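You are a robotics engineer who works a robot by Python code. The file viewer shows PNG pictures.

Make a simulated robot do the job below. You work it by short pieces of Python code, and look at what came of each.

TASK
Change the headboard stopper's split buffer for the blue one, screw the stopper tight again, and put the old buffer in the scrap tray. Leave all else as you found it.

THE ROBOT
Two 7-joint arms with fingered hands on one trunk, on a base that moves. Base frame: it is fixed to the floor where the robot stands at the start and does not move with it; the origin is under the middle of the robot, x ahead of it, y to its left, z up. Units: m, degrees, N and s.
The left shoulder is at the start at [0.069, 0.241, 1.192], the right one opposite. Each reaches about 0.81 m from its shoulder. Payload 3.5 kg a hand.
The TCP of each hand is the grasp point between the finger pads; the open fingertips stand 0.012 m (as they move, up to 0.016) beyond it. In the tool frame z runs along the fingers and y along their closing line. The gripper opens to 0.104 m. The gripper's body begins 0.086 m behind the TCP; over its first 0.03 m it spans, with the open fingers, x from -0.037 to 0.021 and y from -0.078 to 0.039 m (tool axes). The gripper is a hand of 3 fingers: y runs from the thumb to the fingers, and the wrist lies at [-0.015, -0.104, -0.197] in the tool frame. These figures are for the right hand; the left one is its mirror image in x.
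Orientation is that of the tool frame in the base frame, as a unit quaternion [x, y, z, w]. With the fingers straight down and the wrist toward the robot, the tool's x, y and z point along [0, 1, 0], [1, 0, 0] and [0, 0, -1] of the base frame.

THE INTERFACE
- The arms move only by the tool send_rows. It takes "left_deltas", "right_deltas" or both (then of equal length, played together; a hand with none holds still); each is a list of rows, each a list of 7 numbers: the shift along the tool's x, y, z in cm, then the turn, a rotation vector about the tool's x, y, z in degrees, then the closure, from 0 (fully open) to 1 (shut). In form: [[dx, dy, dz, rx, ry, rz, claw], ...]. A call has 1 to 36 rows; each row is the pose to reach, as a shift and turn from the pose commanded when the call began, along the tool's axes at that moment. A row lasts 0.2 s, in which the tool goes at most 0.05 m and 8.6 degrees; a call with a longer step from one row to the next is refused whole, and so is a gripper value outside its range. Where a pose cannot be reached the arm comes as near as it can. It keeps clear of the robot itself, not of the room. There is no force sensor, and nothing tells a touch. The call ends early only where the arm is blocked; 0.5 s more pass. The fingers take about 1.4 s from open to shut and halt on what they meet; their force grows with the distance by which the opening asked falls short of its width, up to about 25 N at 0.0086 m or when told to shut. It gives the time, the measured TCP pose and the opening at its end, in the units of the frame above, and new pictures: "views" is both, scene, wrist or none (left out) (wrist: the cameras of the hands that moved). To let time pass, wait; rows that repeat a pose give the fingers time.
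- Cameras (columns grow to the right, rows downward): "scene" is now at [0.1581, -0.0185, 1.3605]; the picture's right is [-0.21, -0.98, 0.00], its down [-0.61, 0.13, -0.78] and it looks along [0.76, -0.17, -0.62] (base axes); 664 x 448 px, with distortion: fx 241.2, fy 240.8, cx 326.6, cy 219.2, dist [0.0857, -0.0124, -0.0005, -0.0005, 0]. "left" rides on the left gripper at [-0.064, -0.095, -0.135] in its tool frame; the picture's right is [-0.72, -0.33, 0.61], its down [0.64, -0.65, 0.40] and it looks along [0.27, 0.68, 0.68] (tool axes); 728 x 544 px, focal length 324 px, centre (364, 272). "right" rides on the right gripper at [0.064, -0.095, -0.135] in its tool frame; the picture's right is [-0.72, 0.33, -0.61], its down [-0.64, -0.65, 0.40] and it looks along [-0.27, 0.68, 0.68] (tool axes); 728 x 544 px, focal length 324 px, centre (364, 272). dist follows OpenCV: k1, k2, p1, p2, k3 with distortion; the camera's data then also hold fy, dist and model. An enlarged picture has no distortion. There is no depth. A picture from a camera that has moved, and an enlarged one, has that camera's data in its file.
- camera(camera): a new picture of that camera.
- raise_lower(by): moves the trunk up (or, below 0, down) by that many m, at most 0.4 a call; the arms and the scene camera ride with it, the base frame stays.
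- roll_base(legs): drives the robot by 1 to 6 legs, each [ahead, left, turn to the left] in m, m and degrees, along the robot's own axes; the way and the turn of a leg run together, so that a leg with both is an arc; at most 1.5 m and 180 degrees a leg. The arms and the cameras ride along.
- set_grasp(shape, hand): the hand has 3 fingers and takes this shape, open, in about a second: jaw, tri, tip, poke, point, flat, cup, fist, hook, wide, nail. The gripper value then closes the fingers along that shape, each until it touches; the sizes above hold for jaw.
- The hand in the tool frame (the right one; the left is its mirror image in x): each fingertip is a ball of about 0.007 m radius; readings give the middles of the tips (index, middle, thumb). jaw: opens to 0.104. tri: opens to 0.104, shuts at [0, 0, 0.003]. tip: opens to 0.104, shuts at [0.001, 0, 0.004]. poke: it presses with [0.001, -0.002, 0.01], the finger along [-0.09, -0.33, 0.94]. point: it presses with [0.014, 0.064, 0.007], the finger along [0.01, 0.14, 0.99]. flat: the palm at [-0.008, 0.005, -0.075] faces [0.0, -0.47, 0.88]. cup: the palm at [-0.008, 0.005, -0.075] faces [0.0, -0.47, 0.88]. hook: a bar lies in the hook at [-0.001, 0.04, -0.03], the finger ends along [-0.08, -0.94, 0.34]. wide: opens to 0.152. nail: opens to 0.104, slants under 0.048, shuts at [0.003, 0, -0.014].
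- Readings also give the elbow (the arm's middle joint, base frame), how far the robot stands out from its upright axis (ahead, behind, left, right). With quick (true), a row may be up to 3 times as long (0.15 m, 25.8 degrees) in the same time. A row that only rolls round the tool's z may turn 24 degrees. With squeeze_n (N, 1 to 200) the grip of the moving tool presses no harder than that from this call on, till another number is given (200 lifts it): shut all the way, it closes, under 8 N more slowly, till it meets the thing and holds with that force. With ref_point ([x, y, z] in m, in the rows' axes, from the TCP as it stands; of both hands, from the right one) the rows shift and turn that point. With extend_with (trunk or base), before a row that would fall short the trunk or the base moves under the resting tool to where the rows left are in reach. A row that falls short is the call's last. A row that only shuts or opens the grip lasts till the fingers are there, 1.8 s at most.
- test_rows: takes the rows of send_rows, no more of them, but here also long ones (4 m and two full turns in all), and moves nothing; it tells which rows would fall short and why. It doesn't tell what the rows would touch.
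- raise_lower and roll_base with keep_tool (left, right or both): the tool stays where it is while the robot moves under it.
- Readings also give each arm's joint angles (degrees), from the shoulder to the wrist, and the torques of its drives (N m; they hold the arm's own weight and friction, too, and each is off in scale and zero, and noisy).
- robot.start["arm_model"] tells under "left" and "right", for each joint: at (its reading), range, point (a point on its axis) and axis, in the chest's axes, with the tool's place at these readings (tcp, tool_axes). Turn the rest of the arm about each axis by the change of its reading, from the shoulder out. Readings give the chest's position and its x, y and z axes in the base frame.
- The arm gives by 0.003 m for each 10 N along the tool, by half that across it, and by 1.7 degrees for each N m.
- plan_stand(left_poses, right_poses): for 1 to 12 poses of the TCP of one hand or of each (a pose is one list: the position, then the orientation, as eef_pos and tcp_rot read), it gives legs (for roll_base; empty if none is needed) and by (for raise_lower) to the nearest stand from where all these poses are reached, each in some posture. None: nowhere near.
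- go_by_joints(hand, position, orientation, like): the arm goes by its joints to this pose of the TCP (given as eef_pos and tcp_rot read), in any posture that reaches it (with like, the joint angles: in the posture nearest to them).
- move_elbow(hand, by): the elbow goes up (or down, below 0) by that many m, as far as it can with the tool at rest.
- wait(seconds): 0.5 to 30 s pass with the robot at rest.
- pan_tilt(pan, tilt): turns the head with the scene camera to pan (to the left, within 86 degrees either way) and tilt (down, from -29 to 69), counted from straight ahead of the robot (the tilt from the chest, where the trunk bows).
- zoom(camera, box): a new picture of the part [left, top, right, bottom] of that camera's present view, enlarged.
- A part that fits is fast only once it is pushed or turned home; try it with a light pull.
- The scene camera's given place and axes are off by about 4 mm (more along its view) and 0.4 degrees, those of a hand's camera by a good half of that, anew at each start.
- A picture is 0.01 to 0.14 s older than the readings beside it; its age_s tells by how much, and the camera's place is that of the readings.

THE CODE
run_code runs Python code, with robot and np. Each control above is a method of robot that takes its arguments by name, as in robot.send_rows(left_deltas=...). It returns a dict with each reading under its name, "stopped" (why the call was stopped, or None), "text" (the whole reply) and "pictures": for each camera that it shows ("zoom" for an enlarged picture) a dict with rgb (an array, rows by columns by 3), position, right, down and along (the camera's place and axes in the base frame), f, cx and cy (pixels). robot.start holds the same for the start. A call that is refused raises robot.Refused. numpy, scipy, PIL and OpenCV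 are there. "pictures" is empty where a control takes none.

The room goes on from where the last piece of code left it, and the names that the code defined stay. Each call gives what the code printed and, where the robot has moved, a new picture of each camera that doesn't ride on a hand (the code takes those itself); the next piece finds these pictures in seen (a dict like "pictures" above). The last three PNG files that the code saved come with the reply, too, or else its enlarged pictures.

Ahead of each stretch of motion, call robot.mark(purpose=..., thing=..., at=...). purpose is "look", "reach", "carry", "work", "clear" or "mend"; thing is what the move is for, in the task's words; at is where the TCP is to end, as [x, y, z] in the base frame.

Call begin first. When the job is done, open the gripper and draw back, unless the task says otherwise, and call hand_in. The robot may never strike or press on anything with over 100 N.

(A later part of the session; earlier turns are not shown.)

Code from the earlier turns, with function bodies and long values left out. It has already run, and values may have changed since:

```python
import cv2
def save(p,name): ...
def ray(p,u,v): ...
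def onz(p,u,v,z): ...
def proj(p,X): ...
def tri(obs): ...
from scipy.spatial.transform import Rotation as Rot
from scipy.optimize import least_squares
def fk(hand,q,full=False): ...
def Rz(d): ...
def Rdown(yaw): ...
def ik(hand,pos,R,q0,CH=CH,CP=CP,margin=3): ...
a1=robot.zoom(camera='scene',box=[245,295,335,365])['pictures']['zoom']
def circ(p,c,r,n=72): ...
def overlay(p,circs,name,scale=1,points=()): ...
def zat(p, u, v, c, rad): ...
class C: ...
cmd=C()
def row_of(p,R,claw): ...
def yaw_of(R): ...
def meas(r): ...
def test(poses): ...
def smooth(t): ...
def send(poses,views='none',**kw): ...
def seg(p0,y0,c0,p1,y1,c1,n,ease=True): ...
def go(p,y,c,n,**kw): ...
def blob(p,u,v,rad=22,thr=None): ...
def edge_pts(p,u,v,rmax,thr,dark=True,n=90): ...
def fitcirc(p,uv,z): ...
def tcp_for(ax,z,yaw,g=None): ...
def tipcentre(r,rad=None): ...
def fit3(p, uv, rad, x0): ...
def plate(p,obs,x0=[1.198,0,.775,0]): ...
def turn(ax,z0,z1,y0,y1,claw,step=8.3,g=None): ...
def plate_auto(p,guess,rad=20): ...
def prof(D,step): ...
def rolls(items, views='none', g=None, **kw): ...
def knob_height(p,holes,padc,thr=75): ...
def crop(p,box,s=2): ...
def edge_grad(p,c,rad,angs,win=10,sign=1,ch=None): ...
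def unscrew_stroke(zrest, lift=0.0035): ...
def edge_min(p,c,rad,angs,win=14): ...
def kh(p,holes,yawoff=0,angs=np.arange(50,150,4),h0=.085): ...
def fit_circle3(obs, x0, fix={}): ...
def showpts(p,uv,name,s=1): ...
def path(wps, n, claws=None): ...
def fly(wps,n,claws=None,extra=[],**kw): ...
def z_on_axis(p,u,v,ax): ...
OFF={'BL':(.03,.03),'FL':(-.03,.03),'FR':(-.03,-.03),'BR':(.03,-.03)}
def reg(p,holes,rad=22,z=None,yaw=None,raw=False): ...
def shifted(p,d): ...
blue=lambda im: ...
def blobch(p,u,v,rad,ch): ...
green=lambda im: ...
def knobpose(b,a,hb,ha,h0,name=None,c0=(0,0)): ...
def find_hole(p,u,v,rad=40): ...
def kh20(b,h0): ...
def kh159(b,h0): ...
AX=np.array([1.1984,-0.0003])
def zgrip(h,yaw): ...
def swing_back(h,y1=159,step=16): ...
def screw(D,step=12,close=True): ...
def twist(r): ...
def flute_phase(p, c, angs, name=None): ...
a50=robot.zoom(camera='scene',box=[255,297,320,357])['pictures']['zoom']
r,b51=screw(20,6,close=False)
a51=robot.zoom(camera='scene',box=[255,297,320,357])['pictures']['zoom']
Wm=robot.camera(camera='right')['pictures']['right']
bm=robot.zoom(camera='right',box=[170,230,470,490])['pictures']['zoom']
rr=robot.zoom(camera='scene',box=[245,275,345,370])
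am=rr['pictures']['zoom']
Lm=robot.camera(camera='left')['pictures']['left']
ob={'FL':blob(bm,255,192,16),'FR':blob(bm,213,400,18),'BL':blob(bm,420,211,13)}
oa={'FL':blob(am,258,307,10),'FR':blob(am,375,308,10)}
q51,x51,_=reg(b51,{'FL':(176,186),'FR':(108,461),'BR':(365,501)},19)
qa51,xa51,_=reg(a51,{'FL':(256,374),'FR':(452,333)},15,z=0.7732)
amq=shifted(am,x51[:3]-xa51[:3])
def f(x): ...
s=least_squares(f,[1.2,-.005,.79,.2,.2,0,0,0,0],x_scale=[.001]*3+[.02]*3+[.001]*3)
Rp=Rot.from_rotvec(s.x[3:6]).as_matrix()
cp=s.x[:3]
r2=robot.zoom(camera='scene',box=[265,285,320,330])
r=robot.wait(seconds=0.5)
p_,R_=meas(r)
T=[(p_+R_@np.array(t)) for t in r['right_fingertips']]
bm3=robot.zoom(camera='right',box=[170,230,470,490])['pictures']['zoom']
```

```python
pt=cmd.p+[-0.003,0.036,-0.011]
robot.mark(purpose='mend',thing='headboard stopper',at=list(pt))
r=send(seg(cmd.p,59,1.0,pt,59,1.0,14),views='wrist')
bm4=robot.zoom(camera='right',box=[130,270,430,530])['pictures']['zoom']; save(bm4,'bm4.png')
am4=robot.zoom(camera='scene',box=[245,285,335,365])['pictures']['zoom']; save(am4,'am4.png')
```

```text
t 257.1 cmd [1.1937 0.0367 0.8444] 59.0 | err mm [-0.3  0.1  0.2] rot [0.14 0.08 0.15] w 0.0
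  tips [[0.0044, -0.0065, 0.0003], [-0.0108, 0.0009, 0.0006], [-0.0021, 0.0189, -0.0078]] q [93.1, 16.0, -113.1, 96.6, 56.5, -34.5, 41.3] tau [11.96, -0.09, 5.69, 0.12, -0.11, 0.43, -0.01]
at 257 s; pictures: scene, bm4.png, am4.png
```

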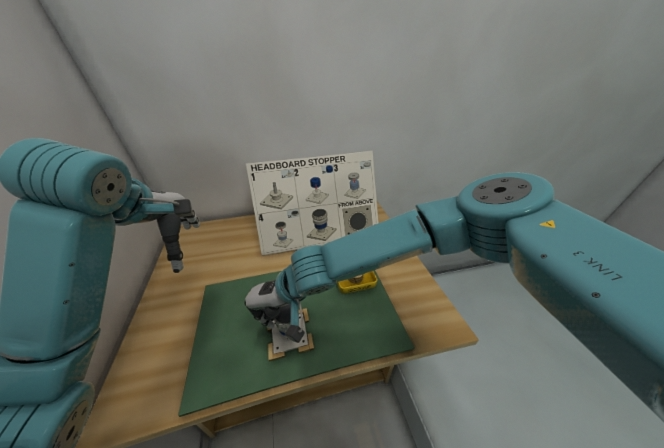

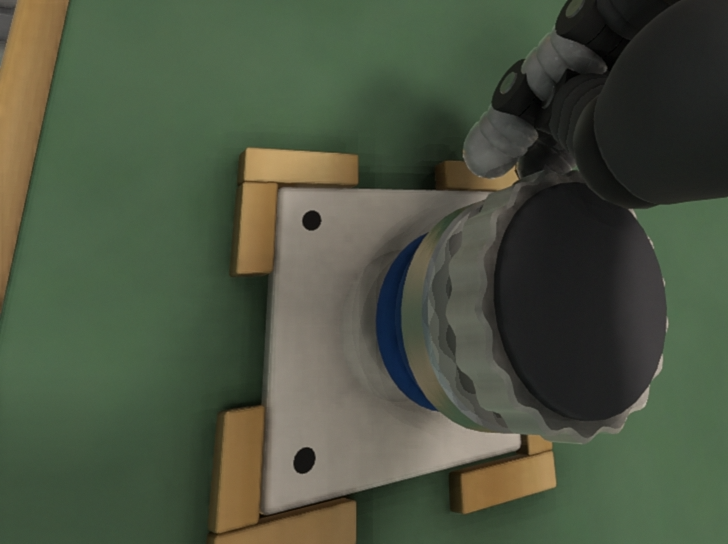

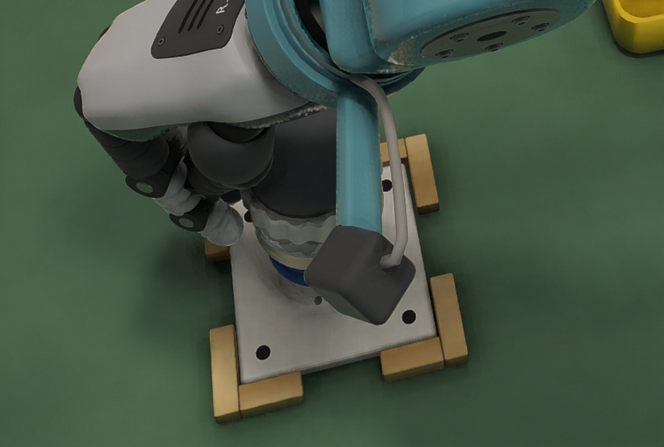

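```python
def pose6(b,ob,a,oa,ds,extra=None):
    aq=shifted(a,ds)
    def f(x):
        R=Rot.from_rotvec(x[3:6]).as_matrix(); o=[]; bq=shifted(b,x[6:9])
        for k,uv in ob.items(): o+=list(proj(bq,x[:3]+R@np.array([*OFF[k],0]))-uv)
        for k,uv in oa.items(): o+=list(proj(aq,x[:3]+R@np.array([*OFF[k],0]))-uv)
        if extra: o+=list((proj(bq,x[:3]+R@np.array([0,0,.083]))-np.array(extra))*0.2)
        return np.r_[o,x[6:9]/0.001]
    s=least_squares(f,[1.2,-.003,.777,0,0,0,0,0,0],x_scale=[.001]*3+[.02]*3+[.001]*3)
    print('centre',s.x[:3].round(4),'rot',np.degrees(s.x[3:6]).round(1),'res',np.abs(s.fun).max().round(2)); return s.x
x=pose6(bm4,{'FL':blob(bm4,312,220,16),'FR':blob(bm4,304,460,20)},am4,{'FL':blob(am4,263,352,11),'FR':blob(am4,409,317,11)},x51[:3]-xa51[:3],(583,301))
Rp=Rot.from_rotvec(x[3:6]).as_matrix(); cp=x[:3]; p_,R_=meas(r)
for t in r['right_fingertips']:
    l=Rp.T@(p_+R_@np.array(t)-cp); print('r',np.hypot(*l[:2]).round(4),'z',l[2].round(4))
print(reg(am4,{'FL':(263,352),'FR':(409,317)},11,z=0.7732)[1:])
```

```text
centre [ 1.1972 -0.0022  0.7761] rot [ 1.9 -0.6  2.4] res 1.74
r 0.0393 z 0.067
r 0.0371 z 0.0666
r 0.0573 z 0.0744
(array([ 1.1979, -0.0039,  0.7732,  1.5536]), np.float64(0.11))
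at 257 s; pictures: none, as the robot has not moved
```

```python
ph=tcp_for(AX,0.885,104)
robot.mark(purpose='mend',thing='stopper knob',at=list(ph))
wps=[(cmd.p+[0,0.009,0.014],59),(cmd.p+[0,0.008,0.048],62),(np.array([1.196,0.018,0.895]),88),(ph,104)]
r=fly(wps,14,claws=[1.0,1.0,0.25,0.25],views='wrist')
b53=robot.zoom(camera='right',box=[170,270,410,450])['pictures']['zoom']; save(b53,'b53.png')
a53=robot.zoom(camera='scene',box=[255,297,320,357])['pictures']['zoom']; save(a53,'a53.png')
```

```text
t 261.2 cmd [ 1.1965e+00 -8.0000e-04  8.8500e-01] 104.0 | err mm [0.1 0.3 1.5] rot [ 0.36 -0.07  0.01] w 0.0796
  tips [[0.0055, 0.0459, 0.0037], [-0.0108, 0.0467, 0.0047], [0.0003, -0.047, 0.0026]] q [89.4, 20.1, -98.4, 82.1, 113.6, -51.9, -54.0] tau [13.46, -0.46, 5.73, 0.73, 0.34, 0.39, 0.1]
at 261 s; pictures: scene, b53.png, a53.png
```

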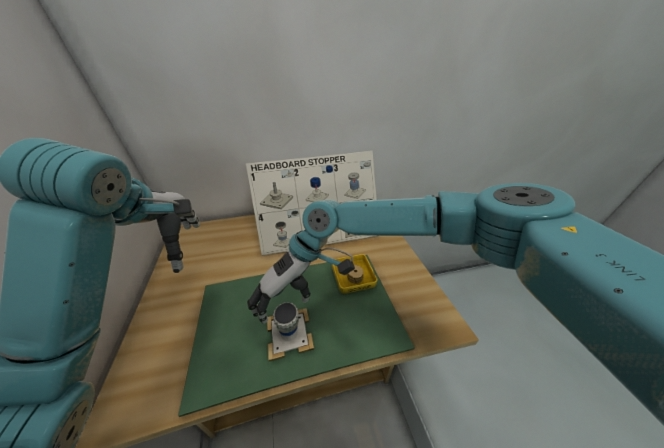

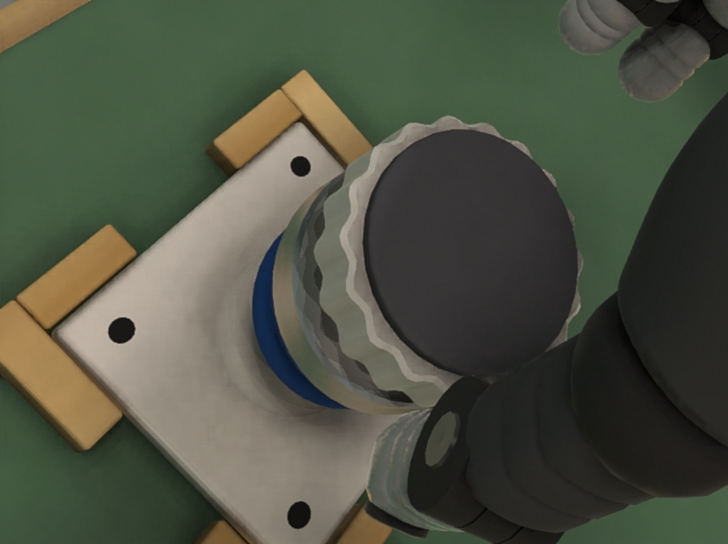

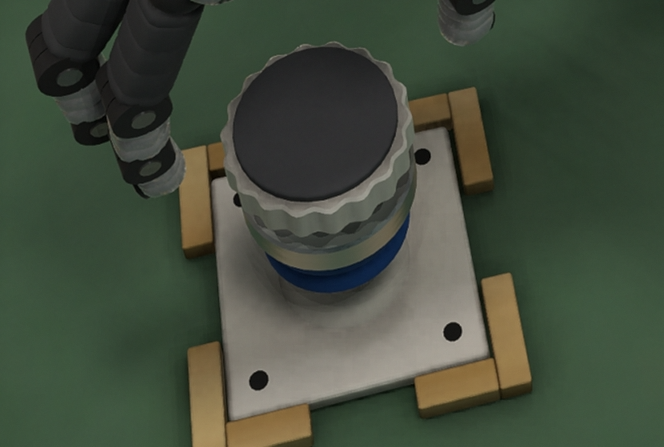

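```python
def knob_scene(a,holes,rad):
    qa,xa,e=reg(a,holes,rad,z=0.7732)
    c=np.array([0,0,.083])
    for w in (9,4):
        ee=edge_grad(qa,c,0.0245,np.arange(110,260,3),win=w)
        x,res=fit_circle3([(qa,ee)],[*c,.0245],fix={'x':0,'r':.0245}); c=x[:3]
    # flute crests: lower edge of the bright top ring, radial position against angle
    g=cv2.GaussianBlur(np.asarray(qa['rgb']).astype(np.float32).mean(2),(0,0),0.7); angs=np.arange(135,225,0.5); rad_=[]
    rr=np.arange(0.0255,0.0305,0.00005)
    for t in np.radians(angs):
        u0=proj(qa,c+[rr[0]*np.cos(t),rr[0]*np.sin(t),-.002]); u1=proj(qa,c+[rr[-1]*np.cos(t),rr[-1]*np.sin(t),-.002])
        U=(u0[None]+np.linspace(0,1,len(rr))[:,None]*(u1-u0)[None]).astype(np.float32)
        v=cv2.remap(g,U[None,:,0].copy(),U[None,:,1].copy(),cv2.INTER_LINEAR)[0]; rad_.append(rr[np.argmin(v[8:]-v[:-8])+4])
    v=np.array(rad_); v=v-np.polyval(np.polyfit(angs,v,2),angs)
    amp={n:np.sum(v*np.exp(1j*n*np.radians(angs-180))) for n in range(14,28)}; n=max(amp,key=lambda k:abs(amp[k]))
    ph=np.degrees(np.angle(amp[20]))/20
    print('plate',xa,'pad',(x*1000).round(2),res,'flutes',n,'phase',round(ph,1),'rel. plate',round((ph-xa[3])%18,1))
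knob_scene(a1,{'FL':(252,337),'FR':(418,297),'BR':(394,147)},12)
knob_scene(a50,{'FL':(257,373),'FR':(451,333)},15)
knob_scene(a51,{'FL':(256,374),'FR':(452,333)},15)
knob_scene(a53,{'FL':(259,380),'FR':(453,331)},15)
print(kh(b53,{'FL':(301,166),'FR':(121,330),'BR':(299,515)},124,h0=.083))
```

```text
plate [ 1.1977 -0.004   0.7732  1.2599] pad [ 0.   0.4 84.1 24.5] 0.11 flutes 18 phase -7.8 rel. plate 8.9
plate [ 1.1984 -0.0043  0.7732 -0.2942] pad [ 0.  -0.  84.6 24.5] 0.11 flutes 18 phase 2.7 rel. plate 2.9
plate [ 1.1982 -0.0043  0.7732 -0.4966] pad [ 0.  -0.5 83.7 24.5] 0.13 flutes 18 phase 4.2 rel. plate 4.7
plate [ 1.1976 -0.0036  0.7732  1.9004] pad [ 0.   0.4 83.9 24.5] 0.12 flutes 18 phase 3.5 rel. plate 1.6
([1.1995, -0.0014, 1.8733, 0.7768], array([83.53]), np.float64(0.06))
at 261 s; pictures: none, as the robot has not moved
```

```python
AX=np.array([1.1982,-0.0002]); pg=tcp_for(AX,0.8522,104)
robot.mark(purpose='reach',thing='stopper knob',at=list(pg))
r=fly([(pg,104)],5,claws=[.3],extra=[0.62],views='wrist'); print(tipcentre(r))
def knob_phase(a,holes,rad=15):
    qa,xa,e=reg(a,holes,rad,z=0.7732); c=np.array([0,0,.083])
    for w in (9,4):
        ee=edge_grad(qa,c,0.0245,np.arange(130,250,3),win=w); x,res=fit_circle3([(qa,ee)],[*c,.0245],fix={'z':.084,'r':.0245}); c=x[:3]
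    g=cv2.GaussianBlur(np.asarray(qa['rgb']).astype(np.float32).mean(2),(0,0),0.7); angs=np.arange(150,230,0.5); rad_=[]
    rr=np.arange(0.0255,0.0305,0.00005)
    for t in np.radians(angs):
        u0=proj(qa,c+[rr[0]*np.cos(t),rr[0]*np.sin(t),-.002]); u1=proj(qa,c+[rr[-1]*np.cos(t),rr[-1]*np.sin(t),-.002])
        U=(u0[None]+np.linspace(0,1,len(rr))[:,None]*(u1-u0)[None]).astype(np.float32)
        v=cv2.remap(g,U[None,:,0].copy(),U[None,:,1].copy(),cv2.INTER_LINEAR)[0]; rad_.append(rr[np.argmin(v[8:]-v[:-8])+4])
    v=np.array(rad_); v=v-np.polyval(np.polyfit(angs,v,2),angs); A=np.sum(v*np.exp(1j*18*np.radians(angs-180))); ph=np.degrees(np.angle(A))/18
    print('  plate',xa,'pad xy',(x[:2]*1000).round(2),'phase',round(ph,1),'rel',round((ph-xa[3])%20,1),'amp',round(abs(A)/len(v)*2000,2)); return (ph-xa[3])%20
HS={'FL':(258,377),'FR':(452,332)}
for a in (a50,a51,a53): knob_phase(a,HS)
def snap():
    return robot.zoom(camera='scene',box=[255,297,320,357])['pictures']['zoom'],robot.zoom(camera='right',box=[200,260,440,440])['pictures']['zoom']
a54,b54=snap(); knob_phase(a54,HS); save(a54,'a54.png'); save(b54,'b54.png')
```

```text
t 263.8 cmd [ 1.1963e+00 -7.0000e-04  8.5220e-01] 104.0 | err mm [-1.   0.1 -0.5] rot [ 0.23  0.03 -0.22] w 0.0444
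  tips [[0.0064, 0.0307, 0.0033], [-0.0105, 0.0309, 0.004], [-0.0001, -0.031, 0.0029]] q [85.8, 18.7, -100.0, 78.8, 113.0, -49.4, -57.2] tau [13.09, -0.86, 6.35, 0.64, 0.46, 0.51, -0.02]
[-0.00240934  0.00043567  0.03152038]
  plate [ 1.1984 -0.0042  0.7732 -0.2953] pad xy [0.3 0. ] phase 2.7 rel 3.0 amp 0.74
  plate [ 1.1982 -0.0043  0.7732 -0.4966] pad xy [-0.1 -0.3] phase 5.0 rel 5.5 amp 0.73
  plate [ 1.1976 -0.0036  0.7732  1.9183] pad xy [-0.1  0.4] phase 3.8 rel 1.9 amp 0.73
  plate [ 1.1975 -0.0034  0.7732  1.7278] pad xy [-0.1  0.5] phase 3.8 rel 2.1 amp 0.72
at 264 s; pictures: scene, a54.png, b54.png
```

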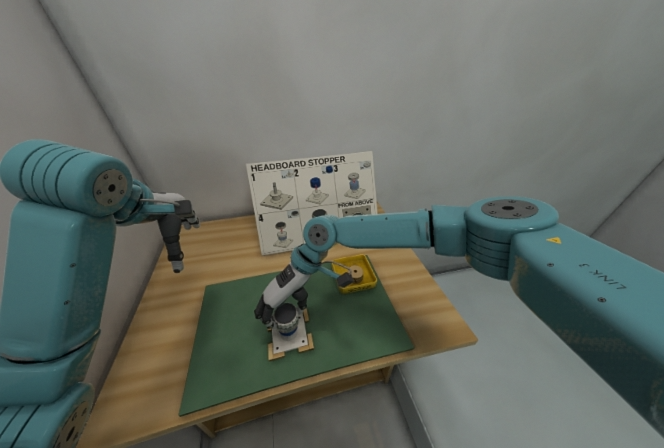

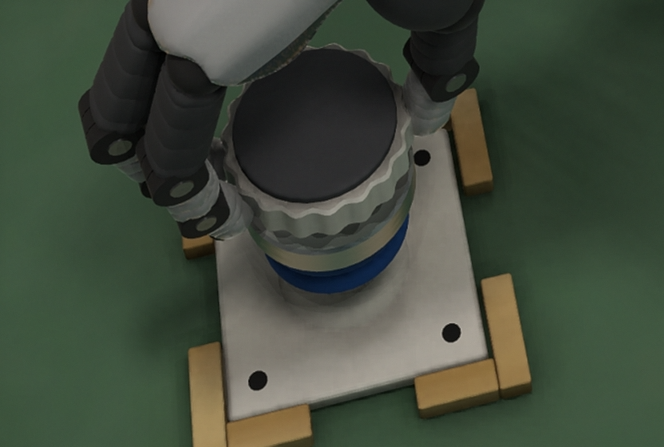

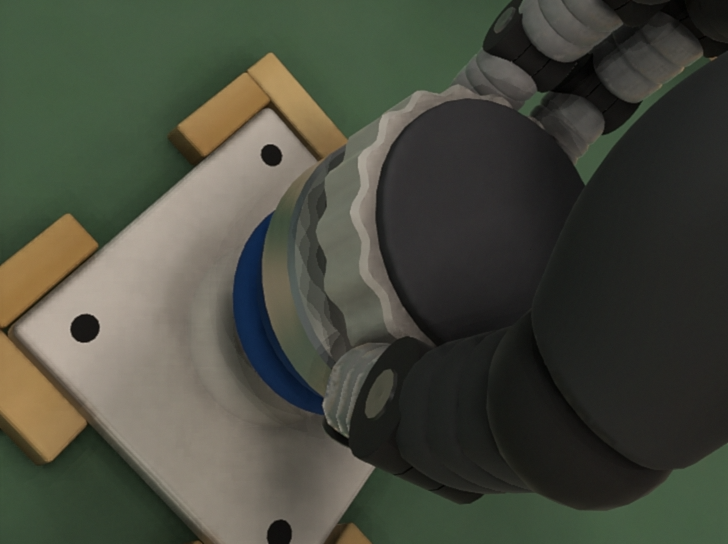

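```python
robot.mark(purpose='work',thing='stopper knob',at=list(tcp_for(AX,0.8507,94)))
r=rolls([(104-10*s,-0.0015*s,0.62) for s in (.2,.5,.8,1)],views='wrist')
a55,b55=snap(); knob_phase(a55,HS); save(a55,'a55.png'); save(b55,'b55.png')
```

```text
t 265.0 cmd [ 1.1962e+00 -3.0000e-04  8.5070e-01] 94 | err mm [0.2 0.4 1.3] rot [ 0.35 -0.1   0.36] w 0.0454
  tips [[0.0066, 0.03, 0.0044], [-0.0104, 0.0317, 0.0033], [-0.0042, -0.0321, 0.0025]] q [88.9, 20.8, -104.9, 84.9, 108.9, -40.5, -43.4] tau [12.78, 0.48, 5.52, -0.37, 0.16, 0.9, 0.26]
  plate [ 1.1982 -0.0038  0.7732  0.0933] pad xy [-0.1  0.5] phase 1.2 rel 1.1 amp 0.76
at 265 s; pictures: scene, a55.png, b55.png
```

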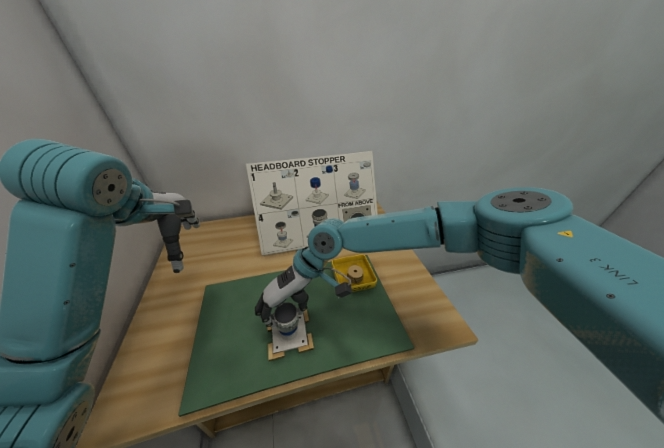

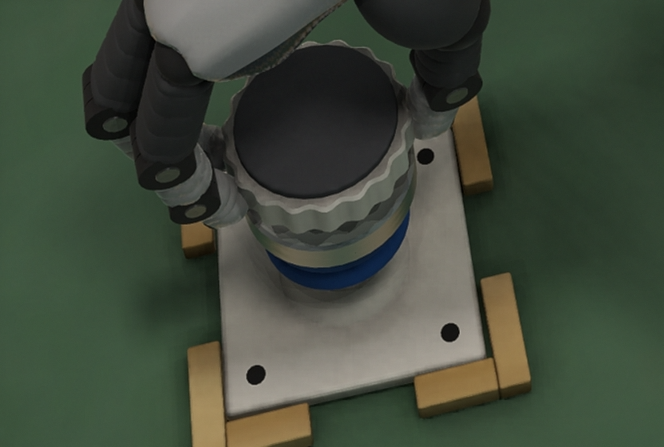

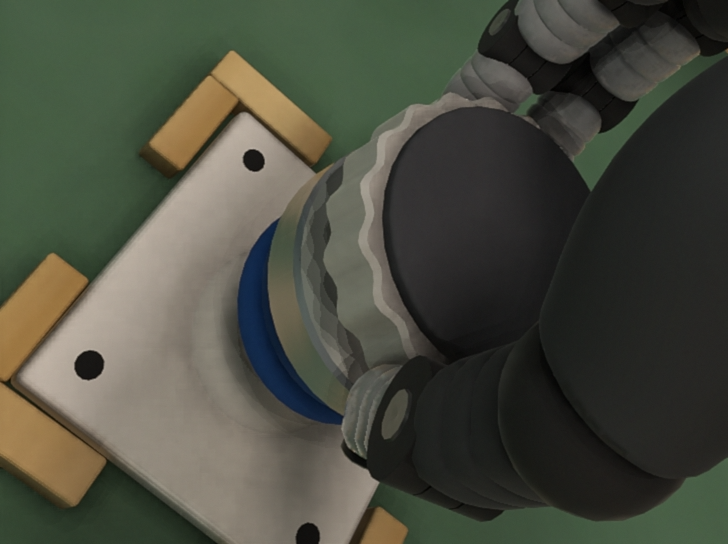

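```python
r=rolls([(92,0,0.62),(90,0,0.62)],views='wrist')
a56,b56=snap(); knob_phase(a56,HS); save(a56,'a56.png'); save(b56,'b56.png')
```

```text
t 265.9 cmd [ 1.1962e+00 -2.0000e-04  8.5070e-01] 90 | err mm [0.6 0.3 1.6] rot [ 0.11 -0.    0.8 ] w 0.045
  tips [[0.0066, 0.03, 0.0044], [-0.0104, 0.0317, 0.0033], [-0.0042, -0.0324, 0.0032]] q [90.0, 21.2, -106.5, 86.8, 106.3, -37.9, -37.2] tau [12.91, 0.7, 6.23, -0.62, 0.24, 0.75, 0.24]
  plate [ 1.1981 -0.0043  0.7732 -0.2064] pad xy [0.  0.4] phase -2.6 rel 17.6 amp 0.73
at 266 s; pictures: scene, a56.png, b56.png
```

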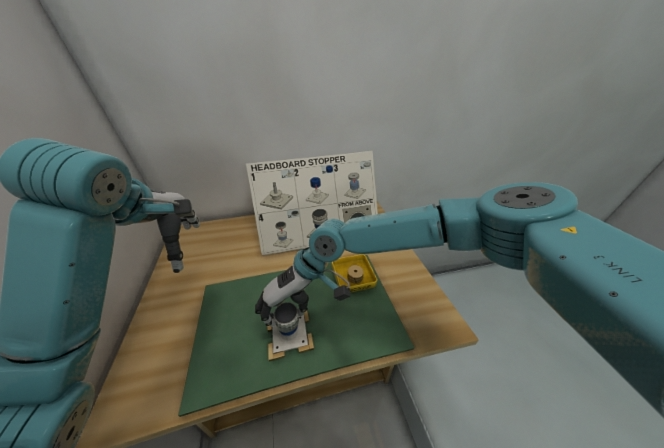

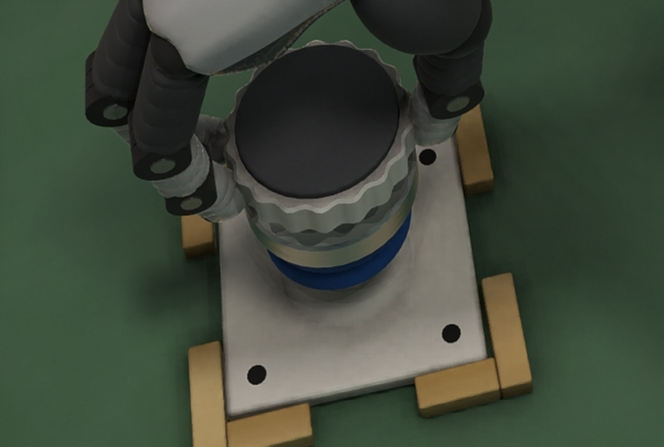

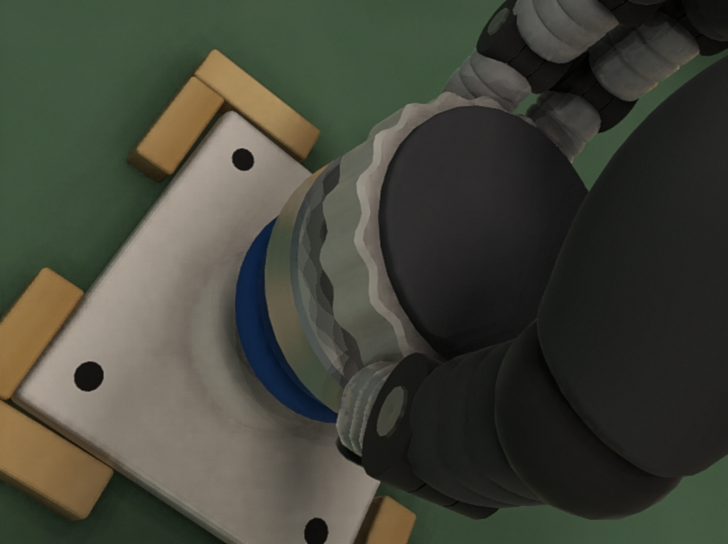

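```python
last=17.6; tot=0
for i in range(2):
    y=cmd.yaw
    robot.mark(purpose='work',thing='stopper knob',at=list(tcp_for(AX,cmd.p[2],y-5)))
    r=rolls([(y-2.5,0,0.62),(y-5,0,0.62)],views='wrist')
    a57,b57=snap(); ph=knob_phase(a57,HS); d=(last-ph+5)%20-5; last=ph; tot+=d; print('  advanced',round(d,1))
    if d<2.5: break
save(a57,'a57.png'); save(b57,'b57.png')
```

```text
t 266.6 cmd [ 1.1962 -0.      0.8507] 85 | err mm [0.6 0.2 1.6] rot [ 0.34 -0.02  0.99] w 0.0452
  tips [[0.0066, 0.03, 0.0044], [-0.0122, 0.0304, 0.0039], [-0.0021, -0.0314, 0.0039]] q [91.7, 21.8, -109.0, 89.4, 101.9, -33.9, -28.0] tau [12.91, 0.54, 5.93, -0.3, 0.32, 0.67, 0.39]
  plate [ 1.1982 -0.0042  0.7732 -0.1948] pad xy [-0.1  0.5] phase -5.3 rel 14.9 amp 0.72
  advanced 2.7
t 267.4 cmd [1.1962e+00 1.0000e-04 8.5070e-01] 80 | err mm [0.4 0.4 1.7] rot [ 0.46 -0.04  1.17] w 0.0452
  tips [[0.0066, 0.03, 0.0044], [-0.0116, 0.0323, 0.004], [-0.0008, -0.0326, 0.0032]] q [93.6, 21.9, -111.8, 91.9, 96.4, -30.3, -17.3] tau [13.45, 0.67, 6.33, -1.29, 0.21, 0.64, 0.37]
  plate [ 1.1982 -0.0042  0.7732 -0.2145] pad xy [0.1 0.4] phase -9.6 rel 10.6 amp 0.81
  advanced 4.2
at 267 s; pictures: scene, a57.png, b57.png
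```

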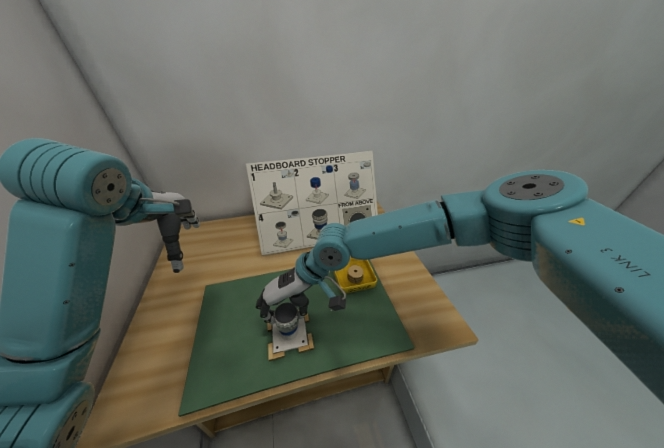

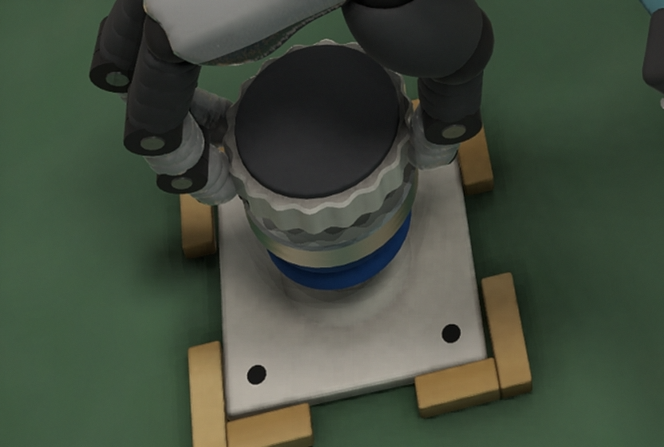

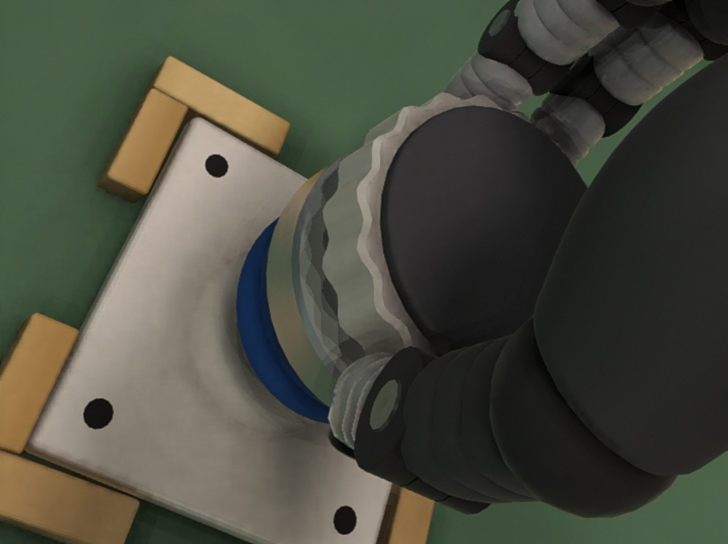

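```python
print('start phase:'); knob_phase(a1,{'FL':(252,337),'FR':(418,297)},12)
def regrip(c=0.72,y1=108,z=0.8522):
    robot.mark(purpose='reach',thing='stopper knob',at=list(tcp_for(AX,z,y1)))
    y=cmd.yaw; dz=z-cmd.p[2]
    items=[(y+3,0.5*dz,cmd.claw),(y+3,0.5*dz,0.33)]+[(y+3+(y1-y-3)*s,dz,0.33) for s in (.25,.65,1)]+[(y1,dz,c)]
    return rolls(items,views='wrist')
r=regrip()
a58,b58=snap(); last=knob_phase(a58,HS)
robot.mark(purpose='work',thing='stopper knob',at=list(tcp_for(AX,0.8507,94)))
r=rolls([(108-14*s,-0.0015*s,0.72) for s in (.2,.45,.7,.87,1)],views='wrist')
a59,b59=snap(); ph=knob_phase(a59,HS); print('advanced',round((last-ph+5)%20-5,1)); last=ph
save(a59,'a59.png'); save(b58,'b58.png'); save(b59,'b59.png')
```

```text
start phase:
  plate [ 1.1977 -0.0039  0.7732  1.3711] pad xy [0.  0.3] phase -8.8 rel 9.8 amp 0.75
t 270.9 cmd [ 1.1963e+00 -8.0000e-04  8.5220e-01] 108 | err mm [ 0.2 -0.7  0. ] rot [0.   0.   0.06] w 0.0436
  tips [[0.0067, 0.029, 0.0036], [-0.0119, 0.0298, 0.0037], [-0.0003, -0.0317, 0.0028]] q [86.3, 17.5, -100.2, 76.6, 116.0, -52.3, -62.7] tau [14.16, -0.63, 6.08, 0.24, 0.35, 0.39, 0.07]
  plate [ 1.1982 -0.0042  0.7732 -0.1435] pad xy [-0.   0.4] phase -9.0 rel 11.1 amp 0.81
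t 272.1 cmd [ 1.1962e+00 -3.0000e-04  8.5070e-01] 94 | err mm [-1.4 -0.2  1. ] rot [0.22 0.24 1.04] w 0.0416
  tips [[0.0068, 0.0265, 0.0042], [-0.0114, 0.0315, 0.0039], [-0.0058, -0.032, 0.0029]] q [88.5, 20.7, -103.9, 84.5, 109.0, -41.8, -44.2] tau [13.21, 1.08, 5.75, -0.91, 0.05, 1.0, 0.34]
  plate [ 1.1988 -0.0041  0.7732 -0.1433] pad xy [1.2 0.4] phase 9.5 rel 9.7 amp 0.83
advanced 1.5
at 272 s; pictures: scene, a59.png, b58.png, b59.png
```

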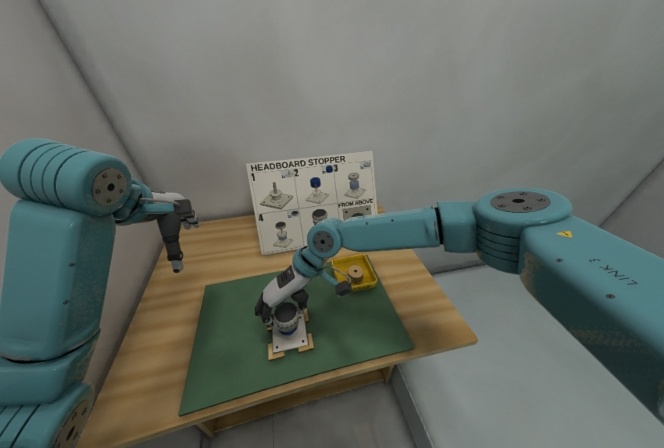

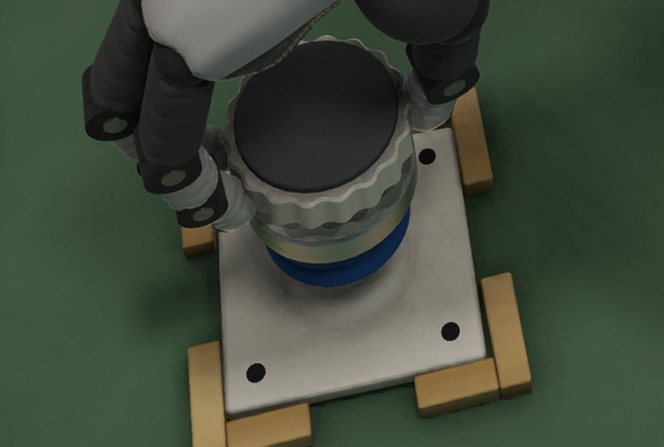

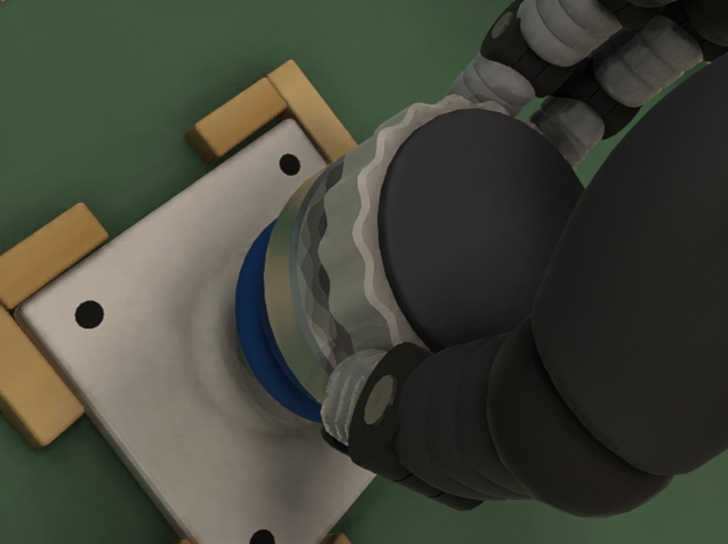

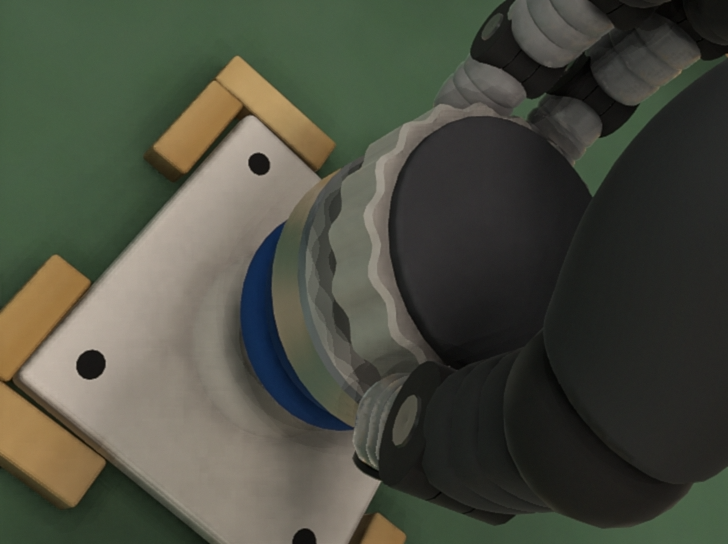

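```python
pend=np.array([1.17,-0.20,0.96])
robot.mark(purpose='clear',thing='stopper knob',at=list(pend))
r=rolls([(97,0,0.72),(101,0.0005,0.72),(102,0.001,0.25)])
wps=[(cmd.p+[0,0,0.04],102),(np.array([1.19,-0.06,0.935]),85),(pend,50)]
r=fly(wps,13,claws=[0.25,0.1,0.0],views='wrist')
a60=robot.zoom(camera='scene',box=[255,297,320,357])['pictures']['zoom']; save(a60,'a60.png')
a61=robot.zoom(camera='scene',box=[230,240,420,370])['pictures']['zoom']; save(a61,'a61.png')
save(r['pictures']['right'],'Wend.png')
knob_phase(a60,HS); knob_scene(a60,{'FL':(258,377),'FR':(452,332)},15)
```

```text
t 273.2 cmd [ 1.1962e+00 -6.0000e-04  8.5170e-01] 102 | err mm [-0.5 -0.4 -0.1] rot [0.1  0.13 0.17] w 0.0498
  tips [[0.0081, 0.0318, 0.004], [-0.0117, 0.0328, 0.0036], [-0.0022, -0.0343, 0.0019]] q [86.6, 19.2, -100.8, 80.2, 112.4, -47.9, -54.5] tau [12.73, 0.22, 6.15, 0.85, 0.23, 0.51, 0.0]
t 276.5 cmd [ 1.17 -0.2   0.96] 50.0 | err mm [2.  0.7 1.5] rot [ 0.11 -0.04  0.23] w 0.0982
  tips [[0.0058, 0.0526, 0.0036], [-0.0114, 0.0584, 0.0038], [-0.0001, -0.0593, 0.0022]] q [114.6, 63.2, -116.5, 125.3, 79.9, -40.1, 15.5] tau [9.03, -1.38, 5.66, -0.34, 0.04, 0.45, -0.01]
  plate [ 1.1983 -0.004   0.7732 -0.0693] pad xy [-0.1  0.5] phase -9.9 rel 10.2 amp 0.75
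plate [ 1.1983 -0.004   0.7732 -0.0693] pad [ 0.   0.4 84.  24.5] 0.11 flutes 18 phase 8.9 rel. plate 9.0
at 276 s; pictures: scene, a60.png, a61.png, Wend.png
```

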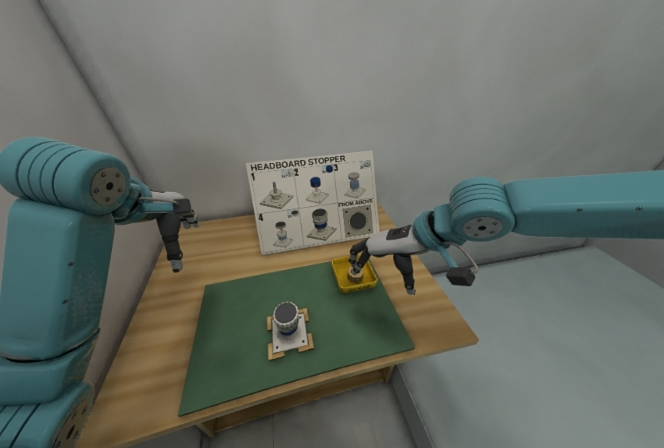

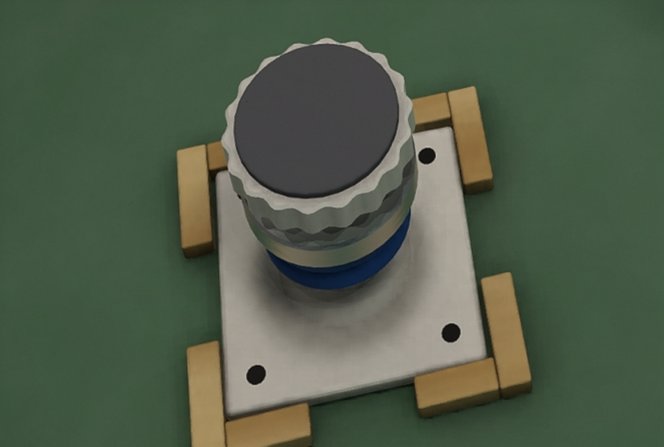

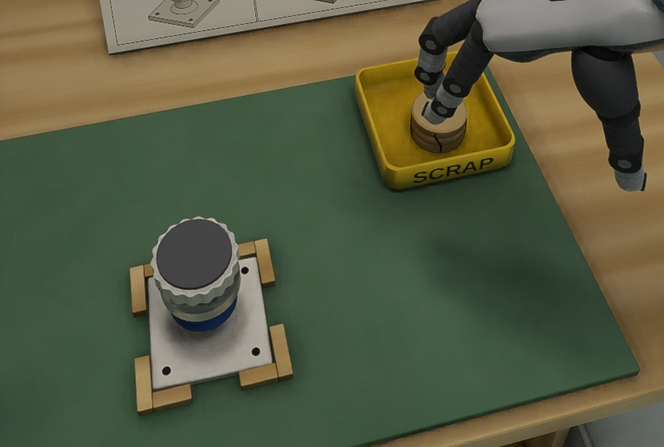

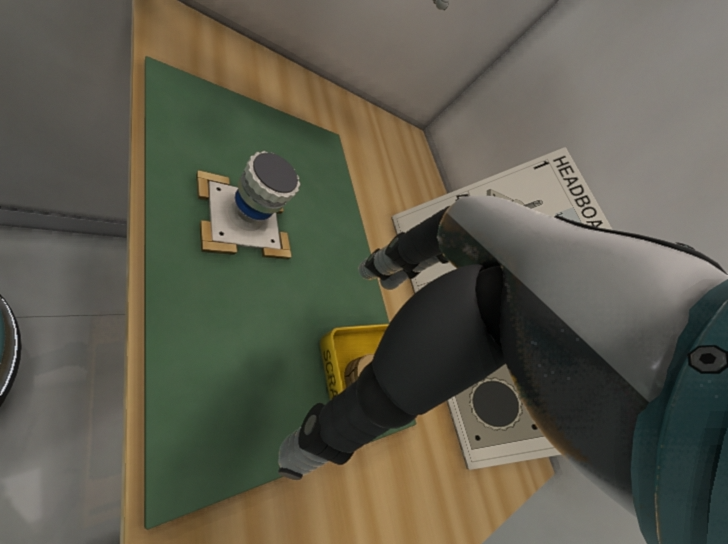

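```python
e1=robot.zoom(camera='right',box=[175,135,335,265])['pictures']['zoom']; save(e1,'e1.png')
e2=robot.zoom(camera='right',box=[300,310,420,420])['pictures']['zoom']; save(e2,'e2.png')
```

```text
at 276 s; pictures: e1.png, e2.png
```

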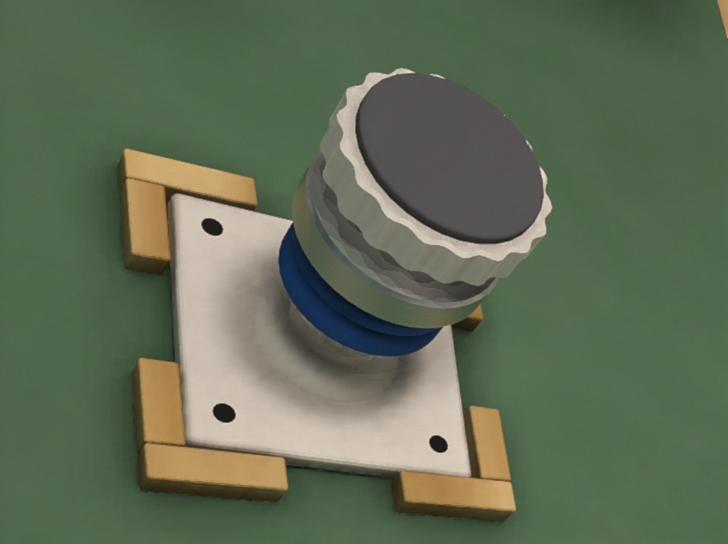

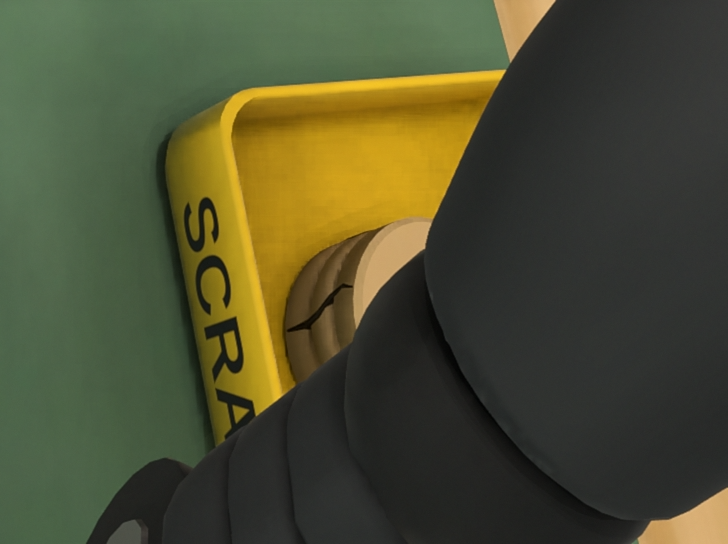

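Request:
hand_in()

```text
Handed in.
```

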